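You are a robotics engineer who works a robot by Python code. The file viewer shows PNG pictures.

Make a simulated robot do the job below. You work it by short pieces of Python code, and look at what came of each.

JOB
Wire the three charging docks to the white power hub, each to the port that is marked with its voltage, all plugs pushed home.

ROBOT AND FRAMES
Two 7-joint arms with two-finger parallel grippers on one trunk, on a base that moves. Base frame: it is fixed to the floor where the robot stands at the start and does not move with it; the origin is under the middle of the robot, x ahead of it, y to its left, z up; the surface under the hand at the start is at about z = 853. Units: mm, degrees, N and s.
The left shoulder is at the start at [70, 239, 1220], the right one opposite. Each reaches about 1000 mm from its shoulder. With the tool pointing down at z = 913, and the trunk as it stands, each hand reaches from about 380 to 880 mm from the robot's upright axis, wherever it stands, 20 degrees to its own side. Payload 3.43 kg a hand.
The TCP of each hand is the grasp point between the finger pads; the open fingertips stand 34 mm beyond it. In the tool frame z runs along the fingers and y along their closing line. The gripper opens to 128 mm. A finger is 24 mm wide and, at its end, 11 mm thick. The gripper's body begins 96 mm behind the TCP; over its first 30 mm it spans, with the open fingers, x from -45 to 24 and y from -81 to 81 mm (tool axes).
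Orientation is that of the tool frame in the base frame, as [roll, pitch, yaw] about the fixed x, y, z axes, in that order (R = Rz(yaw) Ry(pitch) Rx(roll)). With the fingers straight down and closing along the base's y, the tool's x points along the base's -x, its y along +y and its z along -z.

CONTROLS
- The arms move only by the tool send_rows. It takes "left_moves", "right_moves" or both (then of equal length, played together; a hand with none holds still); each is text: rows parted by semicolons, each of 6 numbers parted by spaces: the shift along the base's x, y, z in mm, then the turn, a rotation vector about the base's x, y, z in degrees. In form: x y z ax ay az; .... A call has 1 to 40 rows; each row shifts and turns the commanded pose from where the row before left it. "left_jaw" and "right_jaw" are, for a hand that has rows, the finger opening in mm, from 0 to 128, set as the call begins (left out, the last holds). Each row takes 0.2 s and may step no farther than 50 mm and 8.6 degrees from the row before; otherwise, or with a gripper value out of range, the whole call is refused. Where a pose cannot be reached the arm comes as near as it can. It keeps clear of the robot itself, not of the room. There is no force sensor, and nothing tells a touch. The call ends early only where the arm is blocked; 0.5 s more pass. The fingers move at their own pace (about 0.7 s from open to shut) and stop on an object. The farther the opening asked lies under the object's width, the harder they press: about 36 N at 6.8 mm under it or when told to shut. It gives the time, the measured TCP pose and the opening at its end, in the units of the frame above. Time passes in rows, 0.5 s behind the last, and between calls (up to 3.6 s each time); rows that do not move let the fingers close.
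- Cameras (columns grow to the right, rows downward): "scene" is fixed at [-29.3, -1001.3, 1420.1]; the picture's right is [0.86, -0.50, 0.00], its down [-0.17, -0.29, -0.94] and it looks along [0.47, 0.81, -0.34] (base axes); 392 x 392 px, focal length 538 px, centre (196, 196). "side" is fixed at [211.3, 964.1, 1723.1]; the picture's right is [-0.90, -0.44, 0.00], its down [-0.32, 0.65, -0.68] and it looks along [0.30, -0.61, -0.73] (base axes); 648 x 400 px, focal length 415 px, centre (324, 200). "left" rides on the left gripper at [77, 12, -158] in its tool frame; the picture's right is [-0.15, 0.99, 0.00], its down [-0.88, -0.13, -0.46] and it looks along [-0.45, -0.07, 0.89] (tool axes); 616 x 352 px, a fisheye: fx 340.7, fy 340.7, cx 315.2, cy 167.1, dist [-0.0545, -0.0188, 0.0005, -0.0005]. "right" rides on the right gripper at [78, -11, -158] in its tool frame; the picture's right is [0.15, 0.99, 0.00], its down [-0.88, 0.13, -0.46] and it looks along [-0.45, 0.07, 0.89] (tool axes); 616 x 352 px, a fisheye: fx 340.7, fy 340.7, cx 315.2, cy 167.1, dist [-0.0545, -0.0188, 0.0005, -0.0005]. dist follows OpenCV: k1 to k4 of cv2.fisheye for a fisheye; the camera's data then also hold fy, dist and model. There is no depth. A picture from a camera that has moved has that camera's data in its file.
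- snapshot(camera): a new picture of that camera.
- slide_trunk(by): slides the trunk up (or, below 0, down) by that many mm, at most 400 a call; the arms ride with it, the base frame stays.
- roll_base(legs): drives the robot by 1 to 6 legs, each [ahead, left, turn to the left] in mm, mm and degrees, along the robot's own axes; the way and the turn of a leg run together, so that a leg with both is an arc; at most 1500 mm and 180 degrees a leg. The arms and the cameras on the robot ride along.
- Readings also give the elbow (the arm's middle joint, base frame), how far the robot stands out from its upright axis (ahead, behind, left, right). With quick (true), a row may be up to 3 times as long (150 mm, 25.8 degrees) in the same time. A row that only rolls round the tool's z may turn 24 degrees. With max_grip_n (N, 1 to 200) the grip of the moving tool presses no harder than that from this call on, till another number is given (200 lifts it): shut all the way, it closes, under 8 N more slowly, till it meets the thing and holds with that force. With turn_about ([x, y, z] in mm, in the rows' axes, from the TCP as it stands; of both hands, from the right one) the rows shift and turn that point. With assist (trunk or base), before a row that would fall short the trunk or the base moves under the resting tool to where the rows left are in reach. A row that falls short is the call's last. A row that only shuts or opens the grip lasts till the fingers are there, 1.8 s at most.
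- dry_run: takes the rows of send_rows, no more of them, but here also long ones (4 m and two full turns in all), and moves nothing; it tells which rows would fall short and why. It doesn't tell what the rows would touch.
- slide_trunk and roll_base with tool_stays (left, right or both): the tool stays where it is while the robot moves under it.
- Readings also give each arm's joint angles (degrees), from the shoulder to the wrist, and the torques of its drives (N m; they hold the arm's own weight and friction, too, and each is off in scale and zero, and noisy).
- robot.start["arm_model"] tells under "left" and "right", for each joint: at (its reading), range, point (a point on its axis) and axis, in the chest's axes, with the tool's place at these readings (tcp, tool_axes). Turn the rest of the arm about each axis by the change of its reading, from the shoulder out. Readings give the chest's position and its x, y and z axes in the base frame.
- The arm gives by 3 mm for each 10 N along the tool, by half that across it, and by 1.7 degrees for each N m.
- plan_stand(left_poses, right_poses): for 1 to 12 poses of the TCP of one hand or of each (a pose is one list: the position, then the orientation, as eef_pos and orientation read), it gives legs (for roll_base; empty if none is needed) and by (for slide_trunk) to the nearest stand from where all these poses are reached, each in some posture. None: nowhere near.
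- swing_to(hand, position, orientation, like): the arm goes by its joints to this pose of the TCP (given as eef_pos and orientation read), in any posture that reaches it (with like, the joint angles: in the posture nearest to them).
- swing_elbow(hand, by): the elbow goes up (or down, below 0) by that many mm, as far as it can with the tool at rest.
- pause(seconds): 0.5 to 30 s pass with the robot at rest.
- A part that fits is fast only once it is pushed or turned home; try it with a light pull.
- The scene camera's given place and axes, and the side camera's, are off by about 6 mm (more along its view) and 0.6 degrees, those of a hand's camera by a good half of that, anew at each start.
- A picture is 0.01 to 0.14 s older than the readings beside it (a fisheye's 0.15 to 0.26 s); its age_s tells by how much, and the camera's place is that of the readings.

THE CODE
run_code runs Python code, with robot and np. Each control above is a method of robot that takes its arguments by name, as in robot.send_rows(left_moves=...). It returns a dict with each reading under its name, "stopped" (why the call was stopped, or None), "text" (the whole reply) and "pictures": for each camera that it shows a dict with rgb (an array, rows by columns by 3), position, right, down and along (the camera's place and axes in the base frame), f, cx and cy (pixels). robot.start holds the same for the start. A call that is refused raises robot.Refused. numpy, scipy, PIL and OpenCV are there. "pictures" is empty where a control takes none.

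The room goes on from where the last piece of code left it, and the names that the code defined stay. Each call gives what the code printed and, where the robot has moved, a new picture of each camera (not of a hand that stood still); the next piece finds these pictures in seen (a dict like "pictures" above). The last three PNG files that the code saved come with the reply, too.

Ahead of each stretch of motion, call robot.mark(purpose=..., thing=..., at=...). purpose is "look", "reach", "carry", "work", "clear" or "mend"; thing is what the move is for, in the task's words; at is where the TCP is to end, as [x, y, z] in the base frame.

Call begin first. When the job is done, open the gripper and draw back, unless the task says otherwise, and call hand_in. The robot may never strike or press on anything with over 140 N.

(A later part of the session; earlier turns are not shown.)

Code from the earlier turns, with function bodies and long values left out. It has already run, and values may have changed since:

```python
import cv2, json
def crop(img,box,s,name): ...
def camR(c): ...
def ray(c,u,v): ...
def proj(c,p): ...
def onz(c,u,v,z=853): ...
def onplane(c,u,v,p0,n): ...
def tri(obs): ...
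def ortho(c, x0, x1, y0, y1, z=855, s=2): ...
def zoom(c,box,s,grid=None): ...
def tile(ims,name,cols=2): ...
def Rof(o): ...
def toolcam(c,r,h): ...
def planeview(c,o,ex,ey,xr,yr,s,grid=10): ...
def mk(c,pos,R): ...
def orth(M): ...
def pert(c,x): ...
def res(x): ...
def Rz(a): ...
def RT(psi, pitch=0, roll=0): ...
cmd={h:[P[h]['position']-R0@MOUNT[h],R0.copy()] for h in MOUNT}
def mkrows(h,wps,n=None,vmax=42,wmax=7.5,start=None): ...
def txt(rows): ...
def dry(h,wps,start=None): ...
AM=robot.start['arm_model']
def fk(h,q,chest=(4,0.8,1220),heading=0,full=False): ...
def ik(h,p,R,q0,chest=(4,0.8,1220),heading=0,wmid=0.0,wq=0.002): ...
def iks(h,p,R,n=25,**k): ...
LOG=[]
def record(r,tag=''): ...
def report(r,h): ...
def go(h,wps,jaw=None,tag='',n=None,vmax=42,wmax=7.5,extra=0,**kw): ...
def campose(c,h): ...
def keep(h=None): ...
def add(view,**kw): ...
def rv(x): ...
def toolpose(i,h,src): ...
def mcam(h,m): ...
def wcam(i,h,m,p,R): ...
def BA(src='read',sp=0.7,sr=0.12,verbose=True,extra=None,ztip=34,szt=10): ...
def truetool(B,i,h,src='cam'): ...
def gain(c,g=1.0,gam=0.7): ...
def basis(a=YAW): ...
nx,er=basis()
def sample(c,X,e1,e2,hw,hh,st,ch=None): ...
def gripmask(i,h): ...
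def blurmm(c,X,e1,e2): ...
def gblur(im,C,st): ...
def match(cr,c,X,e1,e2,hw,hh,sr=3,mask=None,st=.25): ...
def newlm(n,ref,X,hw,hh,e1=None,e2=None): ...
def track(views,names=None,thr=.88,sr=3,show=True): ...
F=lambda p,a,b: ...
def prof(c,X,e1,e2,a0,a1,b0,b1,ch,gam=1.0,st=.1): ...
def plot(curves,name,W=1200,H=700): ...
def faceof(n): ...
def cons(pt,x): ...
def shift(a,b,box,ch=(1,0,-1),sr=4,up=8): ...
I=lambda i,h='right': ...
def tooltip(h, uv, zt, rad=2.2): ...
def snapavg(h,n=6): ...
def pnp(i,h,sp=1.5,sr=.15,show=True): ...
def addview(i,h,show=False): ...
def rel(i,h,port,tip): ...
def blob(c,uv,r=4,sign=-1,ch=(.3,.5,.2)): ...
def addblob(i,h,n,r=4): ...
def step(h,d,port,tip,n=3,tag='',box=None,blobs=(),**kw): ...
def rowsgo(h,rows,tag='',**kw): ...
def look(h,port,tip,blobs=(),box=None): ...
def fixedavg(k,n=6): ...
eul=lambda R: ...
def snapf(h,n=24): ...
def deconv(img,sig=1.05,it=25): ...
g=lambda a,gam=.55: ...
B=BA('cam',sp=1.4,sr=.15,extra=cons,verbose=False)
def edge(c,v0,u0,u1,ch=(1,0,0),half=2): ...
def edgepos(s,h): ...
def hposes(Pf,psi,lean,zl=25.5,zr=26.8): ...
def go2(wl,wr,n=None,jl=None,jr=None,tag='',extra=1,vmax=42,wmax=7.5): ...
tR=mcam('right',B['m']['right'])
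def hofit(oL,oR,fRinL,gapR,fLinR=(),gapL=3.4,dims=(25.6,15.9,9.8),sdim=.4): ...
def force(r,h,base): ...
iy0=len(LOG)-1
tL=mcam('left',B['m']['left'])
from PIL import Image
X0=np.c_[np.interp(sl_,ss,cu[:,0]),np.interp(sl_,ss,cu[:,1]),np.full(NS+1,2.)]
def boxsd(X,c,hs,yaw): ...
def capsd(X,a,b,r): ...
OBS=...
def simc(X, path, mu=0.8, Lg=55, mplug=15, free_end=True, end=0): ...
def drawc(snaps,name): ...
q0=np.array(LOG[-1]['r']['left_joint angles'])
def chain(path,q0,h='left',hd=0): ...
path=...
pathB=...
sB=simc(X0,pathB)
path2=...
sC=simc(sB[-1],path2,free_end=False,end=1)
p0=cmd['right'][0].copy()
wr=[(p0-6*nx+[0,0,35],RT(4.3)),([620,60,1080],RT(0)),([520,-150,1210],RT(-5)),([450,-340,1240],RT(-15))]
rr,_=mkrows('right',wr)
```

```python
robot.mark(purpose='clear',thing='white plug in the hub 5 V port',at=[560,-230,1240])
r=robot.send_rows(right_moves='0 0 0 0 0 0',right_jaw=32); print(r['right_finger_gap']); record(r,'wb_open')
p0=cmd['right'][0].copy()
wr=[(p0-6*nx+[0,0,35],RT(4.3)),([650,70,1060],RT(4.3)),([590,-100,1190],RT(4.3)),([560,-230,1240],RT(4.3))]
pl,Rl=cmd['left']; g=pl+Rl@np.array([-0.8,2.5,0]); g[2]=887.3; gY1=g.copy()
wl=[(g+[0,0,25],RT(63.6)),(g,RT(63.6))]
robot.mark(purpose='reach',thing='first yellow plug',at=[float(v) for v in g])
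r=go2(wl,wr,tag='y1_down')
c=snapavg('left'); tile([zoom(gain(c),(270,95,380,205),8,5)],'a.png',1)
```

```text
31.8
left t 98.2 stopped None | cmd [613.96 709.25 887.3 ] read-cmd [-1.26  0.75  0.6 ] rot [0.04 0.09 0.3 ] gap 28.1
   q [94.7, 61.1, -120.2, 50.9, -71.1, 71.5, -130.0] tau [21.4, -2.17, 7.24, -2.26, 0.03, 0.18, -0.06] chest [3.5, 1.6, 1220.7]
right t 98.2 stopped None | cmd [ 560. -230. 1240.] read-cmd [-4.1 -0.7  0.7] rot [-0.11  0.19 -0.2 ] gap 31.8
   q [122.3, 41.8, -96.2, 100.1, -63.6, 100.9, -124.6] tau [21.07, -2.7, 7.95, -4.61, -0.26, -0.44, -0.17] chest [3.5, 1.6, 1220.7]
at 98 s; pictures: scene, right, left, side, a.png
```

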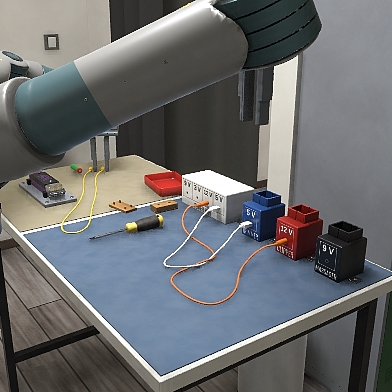

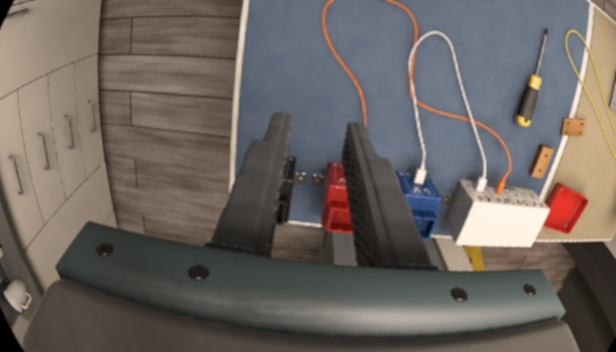

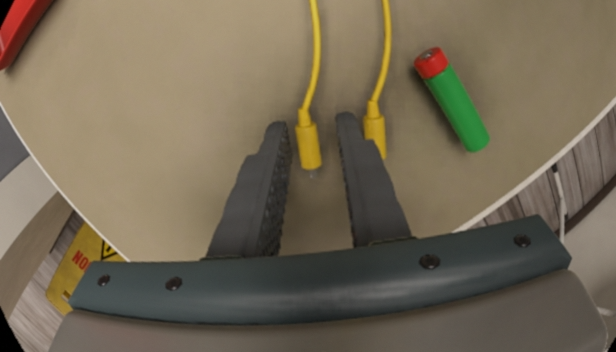

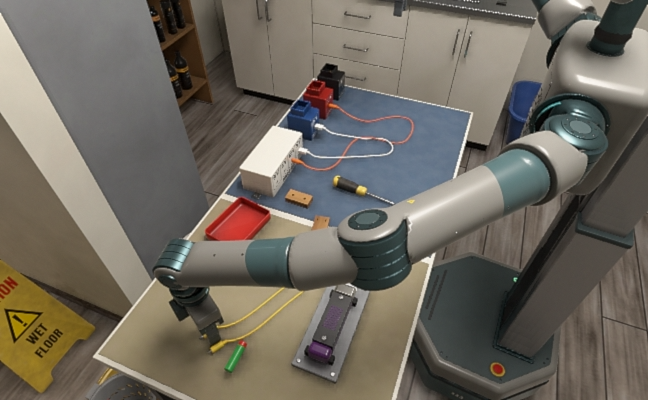

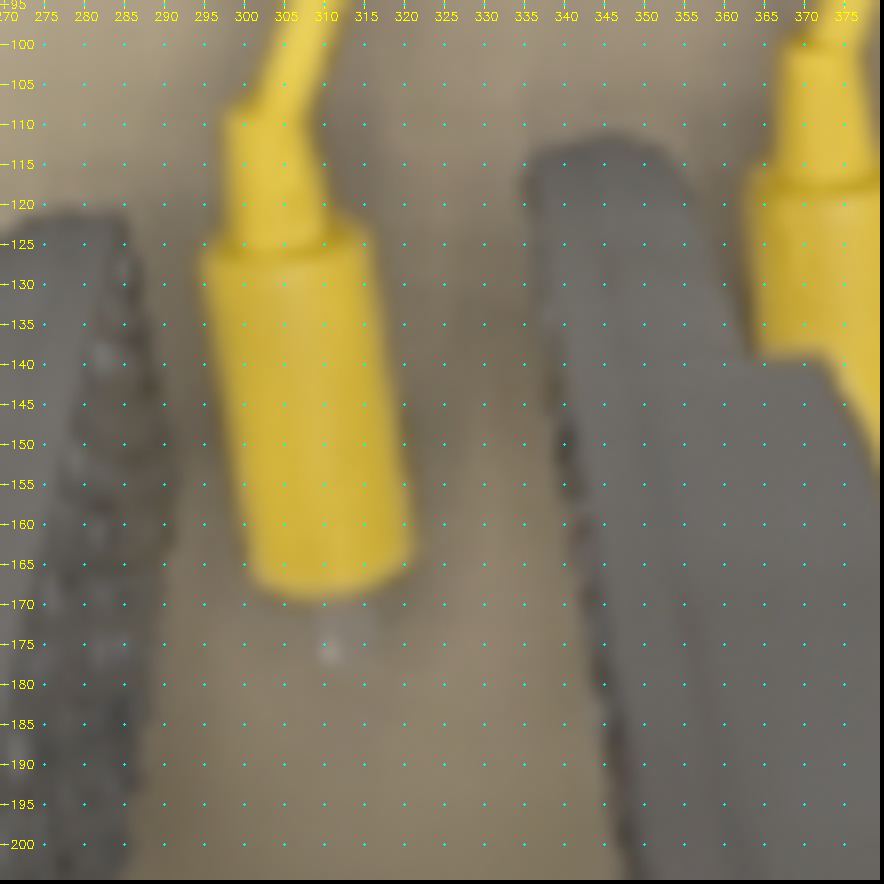

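```python
iy1=len(LOG)-1
for zt in [25,26.3,28,30]:
    print(zt,'rear top',onz(tL,305,126.5,zt-6),'front top',onz(tL,311.3,169.5,zt-6),'tip',tooltip('left',(312.5,178.5),zt),'w',np.linalg.norm(onz(tL,297.3,146,zt)-onz(tL,318.3,143,zt)))
print([(i,e['tag']) for i,e in enumerate(LOG)])
# parallax: plug separation and battery between hover picture and now
def colcent(c,box,f):
    x0,y0,x1,y1=box; a=c['rgb'][y0:y1,x0:x1].astype(float); m=f(a); ys,xs=np.nonzero(m); return np.array([xs.mean()+x0,ys.mean()+y0])
gre=lambda a:(a[...,1]>a[...,0]+25)&(a[...,1]>a[...,2]+25)
ca=LOG[iy0]['pics']['left']; cb=LOG[iy1]['pics']['left']
ua=colcent(ca,(400,50,500,140),gre); ub=colcent(cb,(400,50,510,170),gre); print(ua,ub)
tile([zoom(gain(ca),(295,75,395,160),8,5),zoom(gain(cb),(290,90,400,185),8,5)],'a.png',2)
```

```text
25 rear top [10.14 -2.73 19.  ] front top [-16.76  -3.19  19.  ] tip [-24.88  -3.71  25.  ] w 12.395385810712995
26.3 rear top [ 9.67 -2.84 20.3 ] front top [-17.42  -3.31  20.3 ] tip [-25.59  -3.82  26.3 ] w 12.483870635939258
28 rear top [ 9.05 -2.98 22.  ] front top [-18.3   -3.46  22.  ] tip [-26.52  -3.98  28.  ] w 12.599581561235137
30 rear top [ 8.33 -3.15 24.  ] front top [-19.33  -3.63  24.  ] tip [-27.62  -4.16  30.  ] w 12.73571206158323
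[(0, 'start'), (1, 'o2_a'), (2, 'o2_b'), (3, 'o2_c'), (4, 'o2_grip'), (5, 'o2_w1'), (6, 'o2_pre'), (7, 'o2_in1'), (8, 'o2_in2'), (9, 'o2_in3'), (10, 'o2_in4'), (11, 'o2_pull'), (12, 'o2_pull2'), (13, 'o1_hover'), (14, 'o1_down'), (15, 'o1_grip'), (16, 'o1_pre'), (17, 'o1_pre2'), (18, 'o1_in1'), (19, 'o1_in2'), (20, 'o1_pull'), (21, 'o1_pull2'), (22, 'right_park'), (23, 'left_swing'), (24, 'wa_hover'), (25, 'wa_tip'), (26, 'wa_over'), (27, 'wa_tilt1'), (28, 'wa_front'), (29, 'wa_down'), (30, 'wa_grip'), (31, 'wa_ho1'), (32, 'wa_ho2'), (33, 'wa_ho3'), (34, 'wa_ho4'), (35, 'wa_pre'), (36, 'wa_in1'), (37, 'wa_in2'), (38, 'wa_in3'), (39, 'wa_in4'), (40, 'wa_pull'), (41, 'wa_pull2'), (42, 'wb_hover'), (43, 'wb_down'), (44, 'wb_grip'), (45, 'wb_ho1'), (46, 'wb_ho2'), (47, 'wb_ho2b'), (48, 'wb_ho3'), (49, 'wb_ho4'), (50, 'wb_pre'), (51, 'wb_in1'), (52, 'wb_in2'), (53, 'wb_pull'), (54, 'wb_pull2'), (55, 'wb_open'), (56, 'y1_down')]
[444.11  93.27] [459.54 109.57]
at 98 s; pictures: a.png
```

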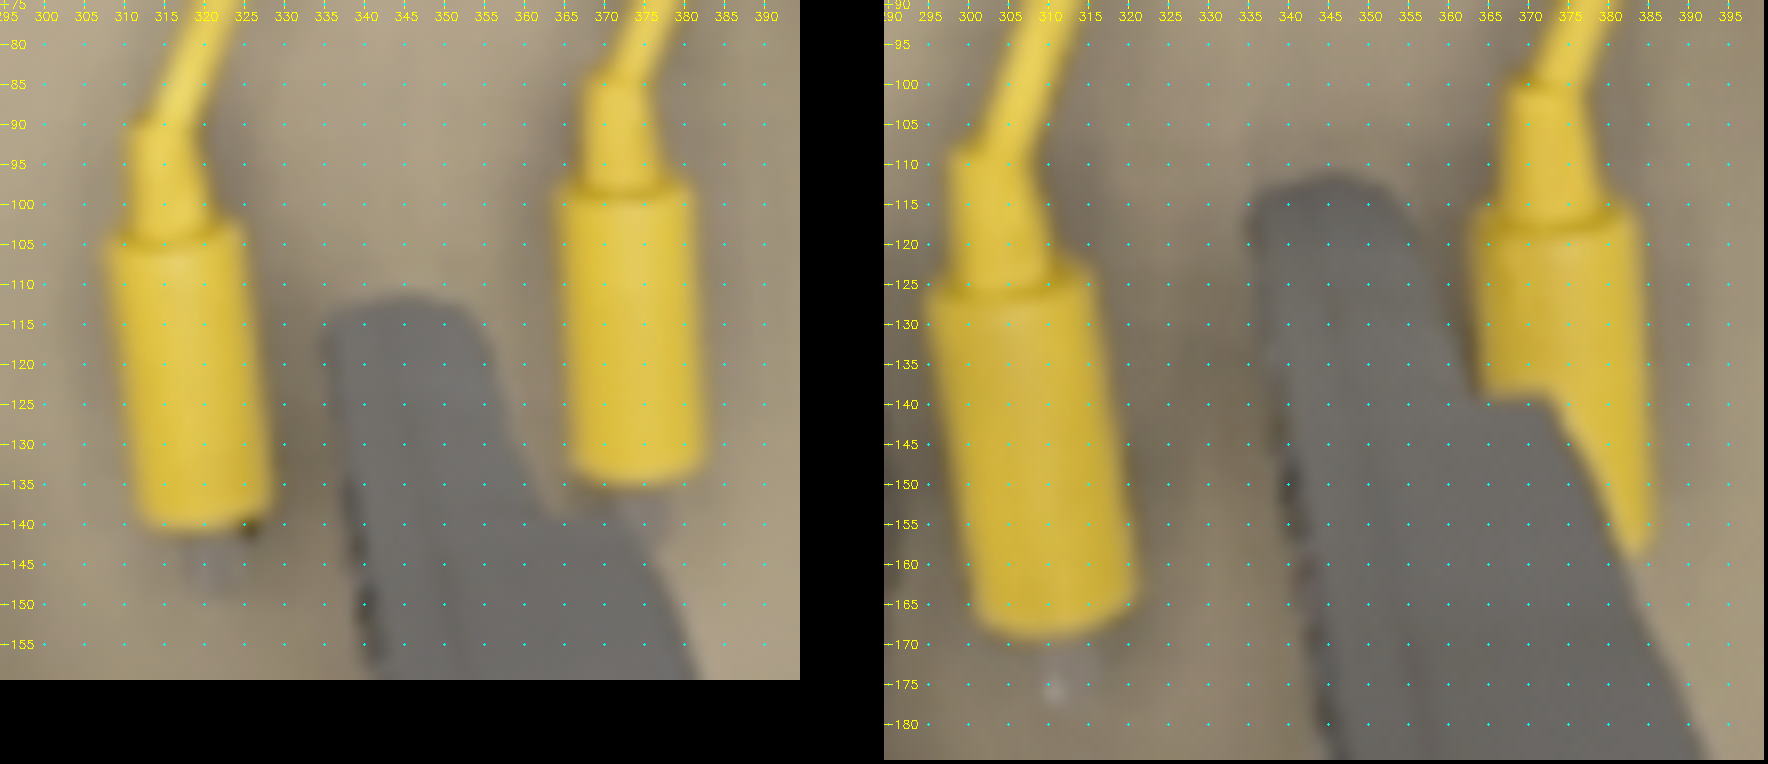

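```python
for z0 in [64,66,68,70]:
    a=onz(tL,316,105.7,z0); b=onz(tL,372,99.3,z0); s0=np.linalg.norm(a-b); gb=onz(tL,*ua,z0+2)
    from scipy.optimize import brentq
    z1=brentq(lambda z:np.linalg.norm(onz(tL,305,126.5,z)-onz(tL,373,118.5,z))-s0,0,60)
    z2=brentq(lambda z:np.linalg.norm(onz(tL,305,126.5,z)-onz(tL,*ub,z+2))-np.linalg.norm(a-gb),0,60)
    print(z0,s0,z1,z2,z0-z1,z0-z2,'x',a[0],onz(tL,305,126.5,z2)[0],'len',np.linalg.norm(a-onz(tL,320.5,141,z0)))
for i in (14,15,4):
    print(LOG[i]['cmd']['right'][0],LOG[i]['r']['right_finger_gap'])
tile([zoom(gain(LOG[i]['pics']['right']),(280,100,370,200),7,5) for i in (14,15,16)],'a.png',3)
for i in range(53,57): print(LOG[i]['r']['left_eef_pos'],LOG[i]['r']['left_joint torques'])
for _ in range(1):
    r=robot.snapshot(camera='left'); print(r['text'][:300]); print(campose(r['pictures']['left'],'left')[0])
```

```text
64 38.29967768904067 21.344849047820215 20.782959353906584 42.65515095217978 43.217040646093416 x 7.715343565534795 9.492302562426104 len 26.170074485264042
66 38.64610814355976 22.95902221523122 22.3939923124964 43.040977784768785 43.6060076875036 x 7.117281706853689 8.909611275141103 len 26.406789553007883
68 38.99253859807883 24.57319538264216 24.005024994499802 43.42680461735784 43.994975005500194 x 6.519219848172568 8.32692008789408 len 26.64350462075168
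70 39.3389690525979 26.187368550053105 25.61605740716618 43.81263144994689 44.38394259283382 x 5.921157989491476 7.744228998063022 len 26.880219688495536
[656.14  42.73 887.6 ] 27.8
[656.14  42.73 887.6 ] 11.0
[688.64  18.59 887.9 ] 10.9
Traceback (most recent call last):
  File "code105", line 9, in <module>
    tile([zoom(gain(LOG[i]['pics']['right']),(280,100,370,200),7,5) for i in (14,15,16)],'a.png',3)
                    ~~~~~~~~~~~~~~^^^^^^^^^
KeyError: 'right'
at 98 s; pictures: none, as the robot has not moved
```

```python
print(LOG[iy1]['r']['left_joint torques'])
pl,Rl=cmd['left']; d=Rl@np.array([0,-2.8,0])+[0,0,-1.5]
r=rowsgo('left',[d],tag='y1_down2')
c=snapavg('left'); tile([zoom(gain(LOG[iy1]['pics']['left']),(270,95,380,205),7,5),zoom(gain(c),(270,95,380,205),7,5)],'a.png',2)
ub2=colcent(c,(400,50,510,170),gre); print(ub,ub2)
```

```text
[21.4, -2.17, 7.24, -2.26, 0.03, 0.18, -0.06]
left t 98.8 stopped None | cmd [616.47 708.01 885.8 ] read-cmd [-2.47  0.59  1.  ] rot [0.04 0.09 0.2 ] gap 28.1
   q [94.3, 60.5, -120.0, 50.1, -70.9, 71.5, -130.2] tau [20.77, -3.2, 7.57, -2.14, 0.36, -0.17, -0.08] chest [3.1, 1.4, 1220.8]
[459.54 109.57] [462.77 109.41]
at 99 s; pictures: scene, side, a.png
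```

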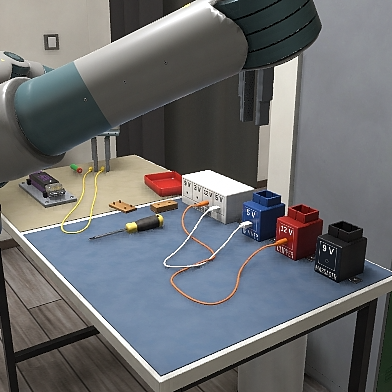

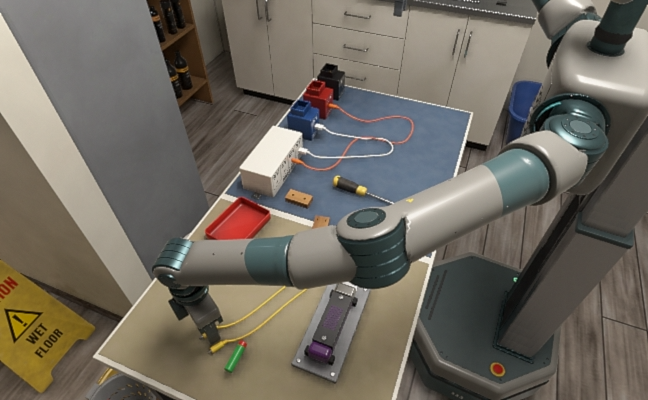

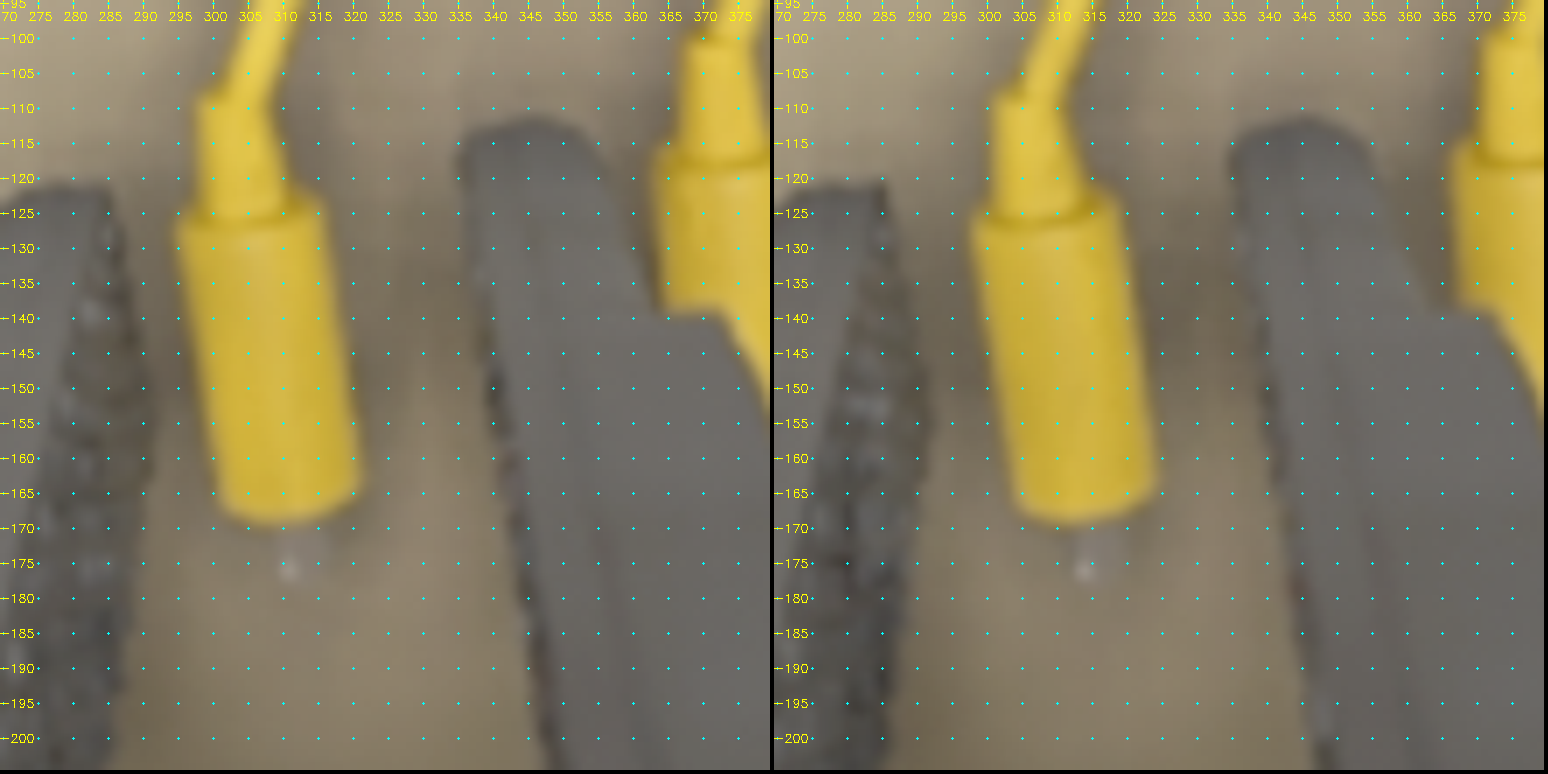

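```python
r=rowsgo('left',[[0,0,0.3]],tag='y1_grip',left_jaw=0)
r2=robot.snapshot(camera='left'); print(r2['left_finger_gap'])
c=snapavg('left'); tile([zoom(gain(c),(275,100,355,195),9,5)],'a.png',1)
```

```text
left t 99.5 stopped None | cmd [616.47 708.01 886.1 ] read-cmd [-0.37 -0.51  0.2 ] rot [ 0.04  0.09 -0.1 ] gap 10.7
   q [94.3, 60.4, -119.9, 50.1, -70.9, 71.5, -130.6] tau [20.48, -1.56, 6.42, -1.24, 0.2, 0.48, -0.03] chest [3.4, 1.6, 1220.7]
Traceback (most recent call last):
  File "code107", line 2, in <module>
    r2=robot.snapshot(camera='left'); print(r2['left_finger_gap'])
                                            ~~^^^^^^^^^^^^^^^^^^^
KeyError: 'left_finger_gap'
at 100 s; pictures: scene, left, side
```

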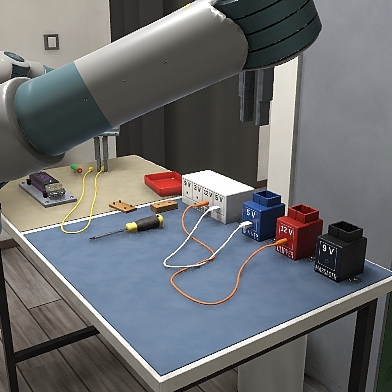

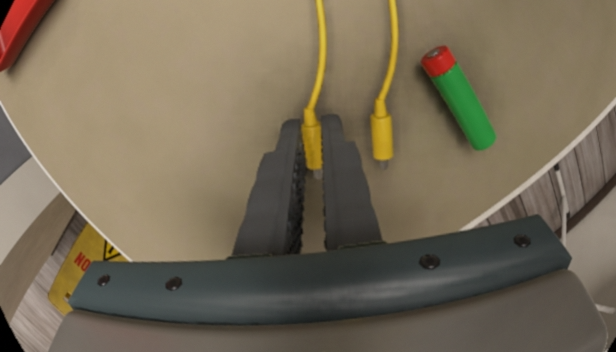

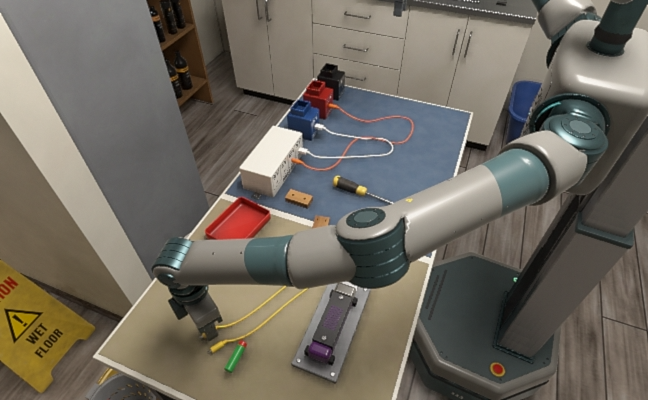

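```python
c=snapavg('left'); iy2=len(LOG)-1; tile([zoom(gain(c),(275,100,355,195),9,5)],'a.png',1)
wl=[([613,702,930],RT(63.6)),([580,655,1015],RT(58)),([537,565,1125],RT(50,5)),([500,450,1240],RT(40,12)),([480,340,1330],RT(30,20))]
rl,_=mkrows('left',wl,vmax=38); print(len(rl)); print(robot.dry_run(left_moves=txt(rl))['text'])
```

```text
18
every row is in reach
at 100 s; pictures: scene, side, a.png
```

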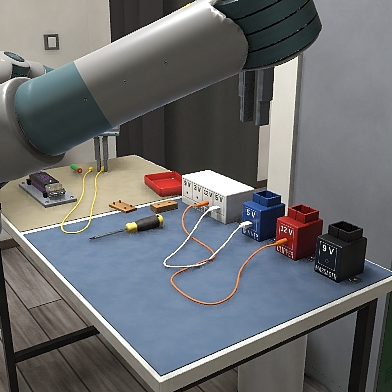

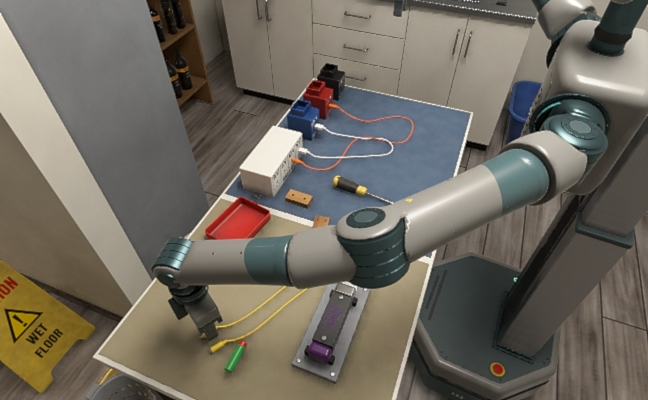

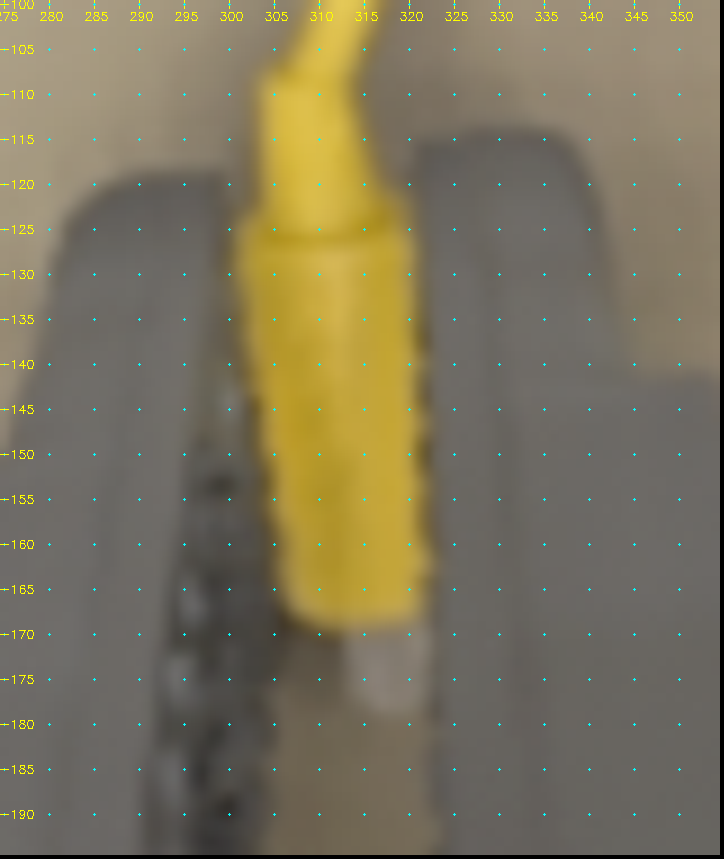

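```python
robot.mark(purpose='carry',thing='first yellow plug to the black 9 V dock',at=[480,340,1330])
r=go('left',wl,vmax=38,tag='y1_up',extra=0)
Image.fromarray(fixedavg('scene')['rgb']).resize((980,980),Image.BICUBIC).save('a.png')
```

```text
left t 104.4 stopped None | cmd [ 480.  340. 1330.] read-cmd [-0.8  2.7  0.8] rot [-0.05  0.09 -0.1 ] gap 10.7
   q [146.0, 54.5, -104.7, 114.0, -68.6, 104.9, -94.5] tau [14.18, -10.64, 7.73, -4.31, -0.48, 0.04, -0.09] chest [4.5, 1.2, 1219.6]
at 105 s; pictures: scene, left, side, a.png
```

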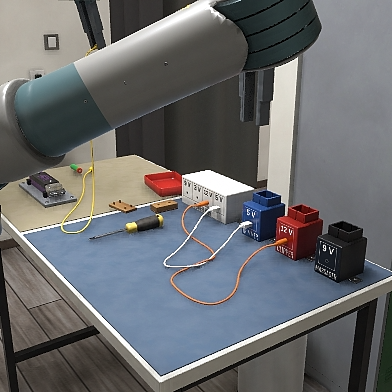

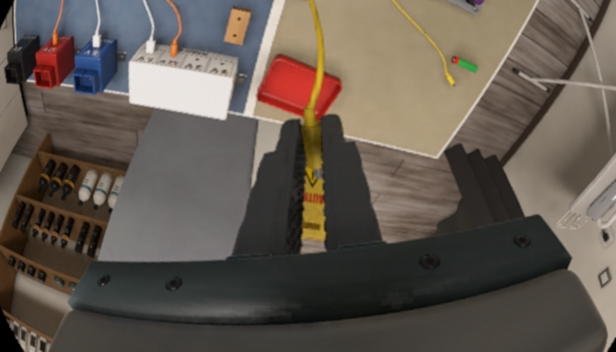

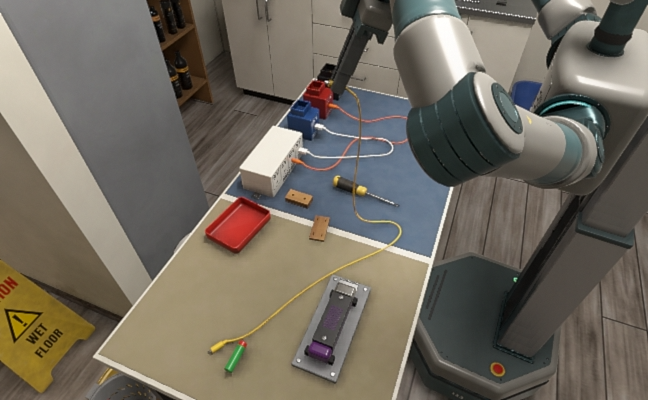

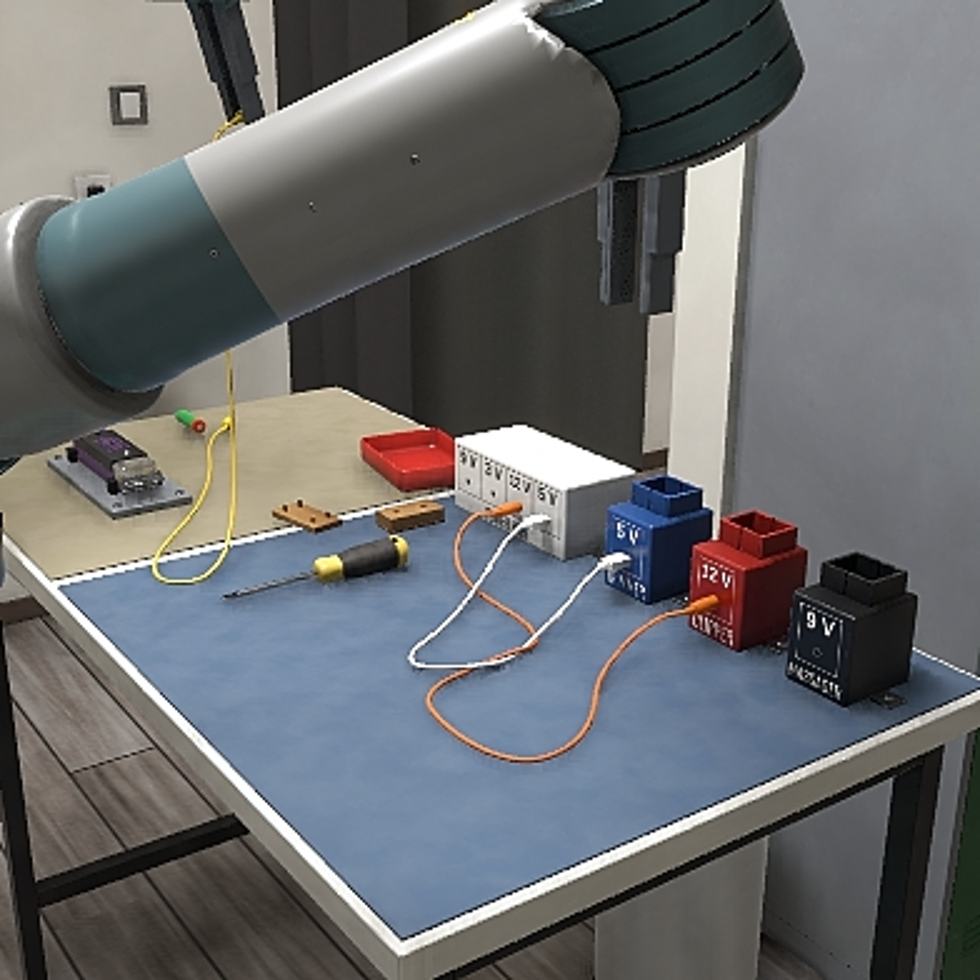

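```python
robot.mark(purpose='carry',thing='first yellow plug to the black 9 V dock',at=[572,135,1330])
b0=np.array(r['robot x, y, heading'])
r=robot.roll_base(legs=[[0,0,-22]]); print(r['text'])
b1=np.array(r['robot x, y, heading']); dR=Rz(b1[2]-b0[2])
for h in cmd:
    cmd[h]=[dR@(cmd[h][0]-np.r_[b0[:2],0])+np.r_[b1[:2],0],dR@cmd[h][1]]; report(r,h)
record(r,'turn')
```

```text
time_s: 106.2
left_eef_pos: [573.7, 141.8, 1330.3]
left_orientation: [-179.8, 19.9, -171.8]
left_finger_gap: 10.7
left_joint angles: [146.0, 54.6, -104.7, 114.0, -68.6, 104.9, -94.5]
left_joint torques: [14.32, -10.89, 7.88, -4.55, -0.37, 0.03, -0.09]
left_elbow: [426.1, 445.8, 1444.6]
right_eef_pos: [431.3, -422.1, 1239.9]
right_orientation: [-179.9, -0.2, 162.6]
right_finger_gap: 31.8
right_joint angles: [122.3, 41.7, -96.1, 99.8, -63.5, 101.1, -124.8]
right_joint torques: [21.8, -3.83, 7.43, -5.11, -0.15, -0.35, -0.16]
right_elbow: [150.6, -598.0, 1398.6]
trunk travel left (down, up): [-699.0, 241.0]
robot x, y, heading: [-0.9, -2.8, -21.6]
stands out: [611.0, 299.0, 650.0, 575.0]
chest position: [4.3, -0.1, 1219.8]
chest axes: [[0.9293, -0.3694, -0.0034], [0.3694, 0.9293, -0.0011], [0.0035, -0.0002, 1.0]]
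left t 106.2 stopped None | cmd [ 571.11  135.86 1330.  ] read-cmd [2.59 5.94 0.3 ] rot [-0.2   0.07 -0.27] gap 10.7
   q [146.0, 54.6, -104.7, 114.0, -68.6, 104.9, -94.5] tau [14.32, -10.89, 7.88, -4.55, -0.37, 0.03, -0.09] chest [4.3, -0.1, 1219.8]
right t 106.2 stopped None | cmd [ 435.67 -423.56 1240.  ] read-cmd [-4.37  1.46 -0.1 ] rot [-0.04  0.22 -0.1 ] gap 31.8
   q [122.3, 41.7, -96.1, 99.8, -63.5, 101.1, -124.8] tau [21.8, -3.83, 7.43, -5.11, -0.15, -0.35, -0.16] chest [4.3, -0.1, 1219.8]
at 106 s; pictures: scene, right, left, side
```

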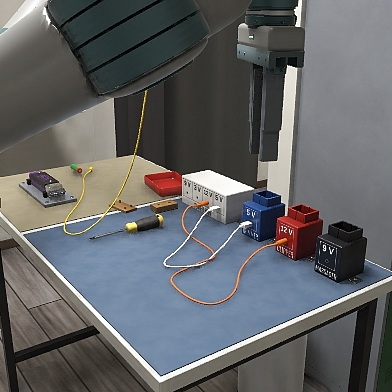

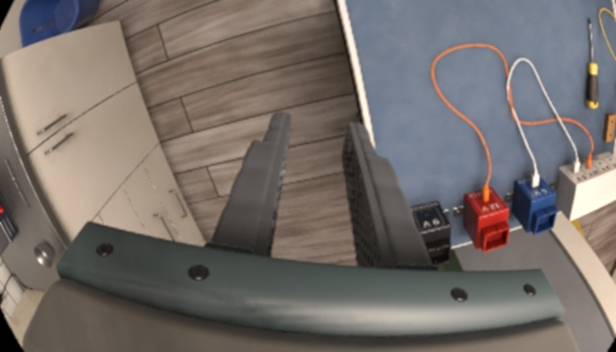

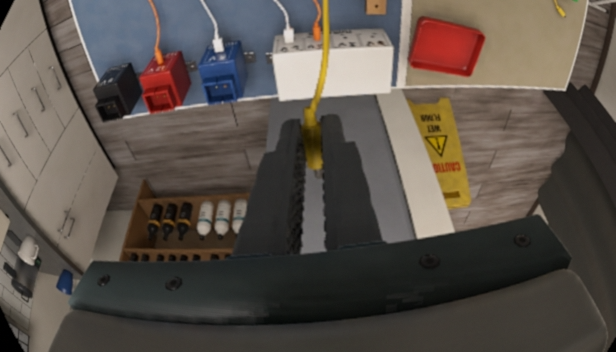

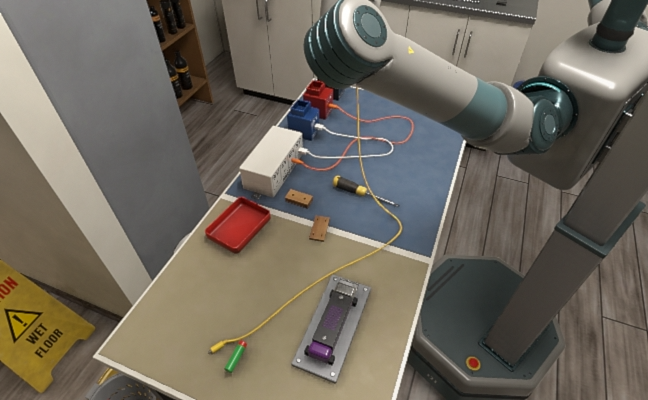

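```python
dR=Rz(-21.68)
for h in cmd:
    e=LOG[-2]['cmd'][h]; cmd[h]=[dR@e[0]+[0.5,-1,0],dR@e[1]]; LOG[-1]['cmd'][h]=[cmd[h][0].copy(),cmd[h][1].copy()]
print(cmd['left'][0],B['m'])
for h in ['left','right']:
    print(h,[(i,e['r'].get(h+'_finger_gap')) for i,e in enumerate(LOG) if h in e['pics']])
print([v for v in B['cs']])
print(tL['position'],tR['position'],mcam('left',B['m']['left'])['position'],mcam('right',B['m']['right'])['position'])
tile([LOG[0]['pics']['left']['rgb'],LOG[0]['pics']['right']['rgb']],'a.png',2)
```

```text
[ 572.15  137.63 1330.  ] {'left': array([-3.67,  0.88,  0.89,  0.06,  0.09, -0.27]), 'right': array([-2.38, -0.55,  3.27,  0.03, -0.44, -0.09])}
left [(0, 127.8), (23, 127.8), (24, 30.2), (25, 30.2), (26, 17.8), (27, 17.8), (28, 26.2), (30, 3.4), (31, 3.4), (32, 3.4), (33, 3.4), (34, 26.6), (35, 26.6), (41, 26.6), (42, 26.6), (44, 3.4), (45, 3.4), (46, 3.4), (49, 26.3), (50, 28.1), (54, 28.1), (56, 28.1), (57, 28.1), (58, 10.7)]
right [(0, 127.8), (1, 60.3), (2, 26.5), (3, 26.5), (4, 10.9), (5, 10.9), (6, 10.9), (7, 10.9), (8, 10.9), (9, 10.9), (10, 10.9), (11, 10.9), (12, 10.9), (13, 27.8), (15, 11.0), (16, 11.0), (17, 11.0), (18, 11.0), (19, 11.0), (20, 11.0), (21, 11.0), (24, 32.0), (31, 33.9), (32, 27.9), (33, 15.7), (34, 15.7), (35, 15.7), (36, 15.7), (37, 15.7), (38, 15.7), (39, 15.7), (40, 15.7), (41, 15.7), (45, 27.7), (46, 27.7), (49, 15.8), (50, 15.8), (51, 15.8), (52, 15.8), (53, 15.8), (54, 15.8)]
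[(0, 'left'), (0, 'right'), (0, 'scene'), (0, 'side'), (1, 'right'), (12, 'right'), (13, 'right'), (15, 'right'), (16, 'right'), (19, 'right'), (2, 'right'), (23, 'left'), (24, 'left'), (3, 'right'), (4, 'right'), (5, 'right'), (6, 'right'), (25, 'left'), (26, 'left'), (28, 'left'), (35, 'right'), (36, 'right'), (37, 'right'), (38, 'right'), (39, 'right'), (40, 'right'), (41, 'right'), (41, 'left'), (50, 'right'), (51, 'right'), (52, 'right'), (53, 'right'), (54, 'right')]
[  73.83   12.38 -157.11] [  75.12  -12.05 -154.73] [  73.83   12.38 -157.11] [  75.12  -12.05 -154.73]
at 106 s; pictures: a.png
```

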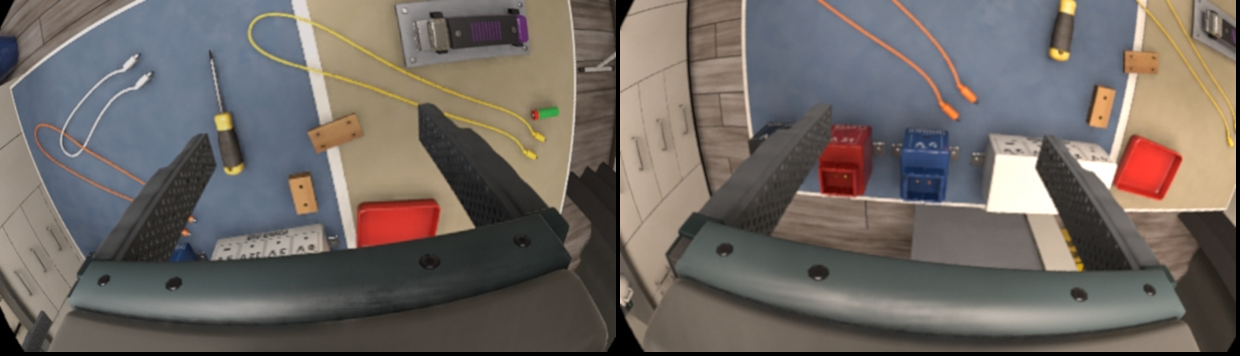

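```python
def tv(c,t,yc,zt=32,xr=(-4,22),yr=14,s=14):
    # rectified view on tool plane z=zt; up=+x, right=+y
    xs=np.arange(xr[1],xr[0],-1/s); ys=np.arange(yc-yr,yc+yr,1/s); X,Y=np.meshgrid(xs,ys,indexing='ij')
    uv=proj(t,np.stack([X,Y,np.full_like(X,zt)],-1)).astype(np.float32)
    im=np.ascontiguousarray(cv2.remap(gain(c) if isinstance(gain(c),np.ndarray) else gain(c)['rgb'],uv[...,0],uv[...,1],cv2.INTER_CUBIC))
    for x in range(int(xr[0]),int(xr[1]),2):
        cv2.putText(im,str(x),(2,int((xr[1]-x)*s)+4),0,0.35,(255,255,0),1)
        for y in range(int(np.ceil((yc-yr)/2))*2,int(yc+yr),2): cv2.circle(im,(int((y-yc+yr)*s),int((xr[1]-x)*s)),1,(0,255,255),-1)
    for y in range(int(np.ceil((yc-yr)/4))*4,int(yc+yr),4): cv2.putText(im,str(y),(int((y-yc+yr)*s)-10,12),0,0.35,(255,255,0),1)
    return im
ims=[]
for h,t,i2 in [('left',tL,54),('right',tR,13)]:
    g0=LOG[0]['r'][h+'_finger_gap']/2; g1=LOG[i2]['r'][h+'_finger_gap']/2
    ims+=[tv(LOG[0]['pics'][h],t,-g0-4),tv(LOG[i2]['pics'][h],t,-g1-4),tv(LOG[i2]['pics'][h],t,g1+4),tv(LOG[0]['pics'][h],t,g0+4)]
tile(ims,'a.png',4)
```

```text
at 106 s; pictures: a.png
```

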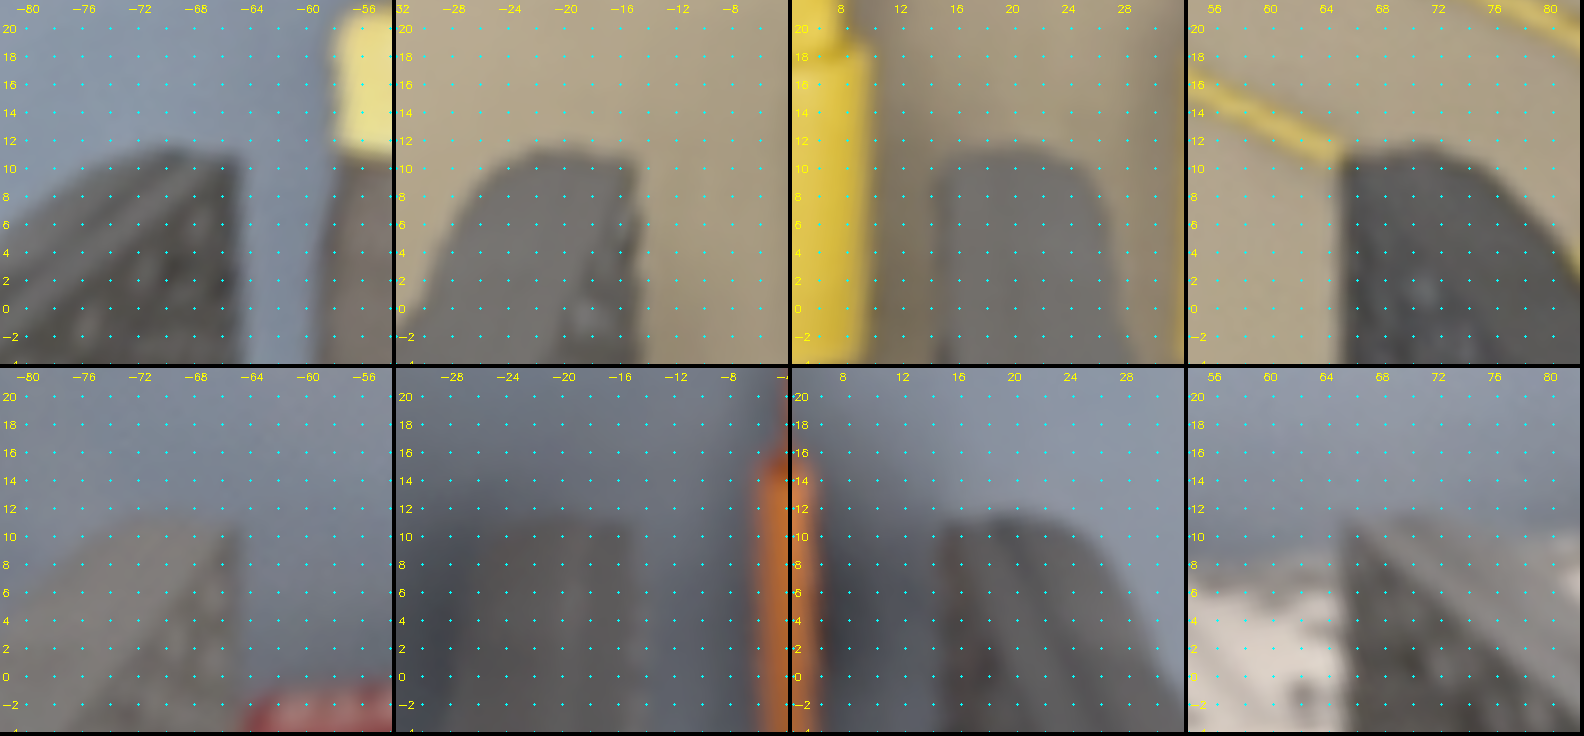

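```python
TIPY=tooltip('left',(318.3,178.7),26.3); print(TIPY)
Rg=RT(4.3); pre=B['pt']['k9']-9*nx-Rg@TIPY-np.array([1,0,0.7]); print(pre)
wl=[([615,-40,1305],RT(6,18)),([660,-170,1180],RT(4.3,10)),([688,-245,1015],RT(4.3,1)),(pre-10*nx+[0,0,22],Rg),(pre,Rg)]
rl,_=mkrows('left',wl,vmax=34); print(len(rl)); d=robot.dry_run(left_moves=txt(rl))['text']; print(d)
if 'every row' in d:
    robot.mark(purpose='carry',thing='first yellow plug to the black 9 V dock',at=[float(v) for v in pre])
    r=go('left',wl,vmax=34,tag='y1_pre',extra=1)
    c=snapavg('left'); tile([zoom(gain(c),(250,110,390,260),7,10)],'a.png',1)
    Image.fromarray(fixedavg('scene')['rgb']).resize((980,980),Image.BICUBIC).save('b.png')
```

```text
[-26.22  -0.35  26.3 ]
[ 709.64 -263.75  919.76]
21
every row is in reach
left t 111.7 stopped None | cmd [ 709.64 -263.75  919.76] read-cmd [-0.44  3.35  1.84] rot [ 0.01 -0.1  -0.1 ] gap 10.7
   q [93.1, 3.8, -109.6, 52.5, -75.7, 76.4, -107.6] tau [32.91, 0.67, 8.07, -1.49, 0.09, 0.26, -0.12] chest [4.4, -3.6, 1218.9]
at 112 s; pictures: scene, left, side, a.png, b.png
```

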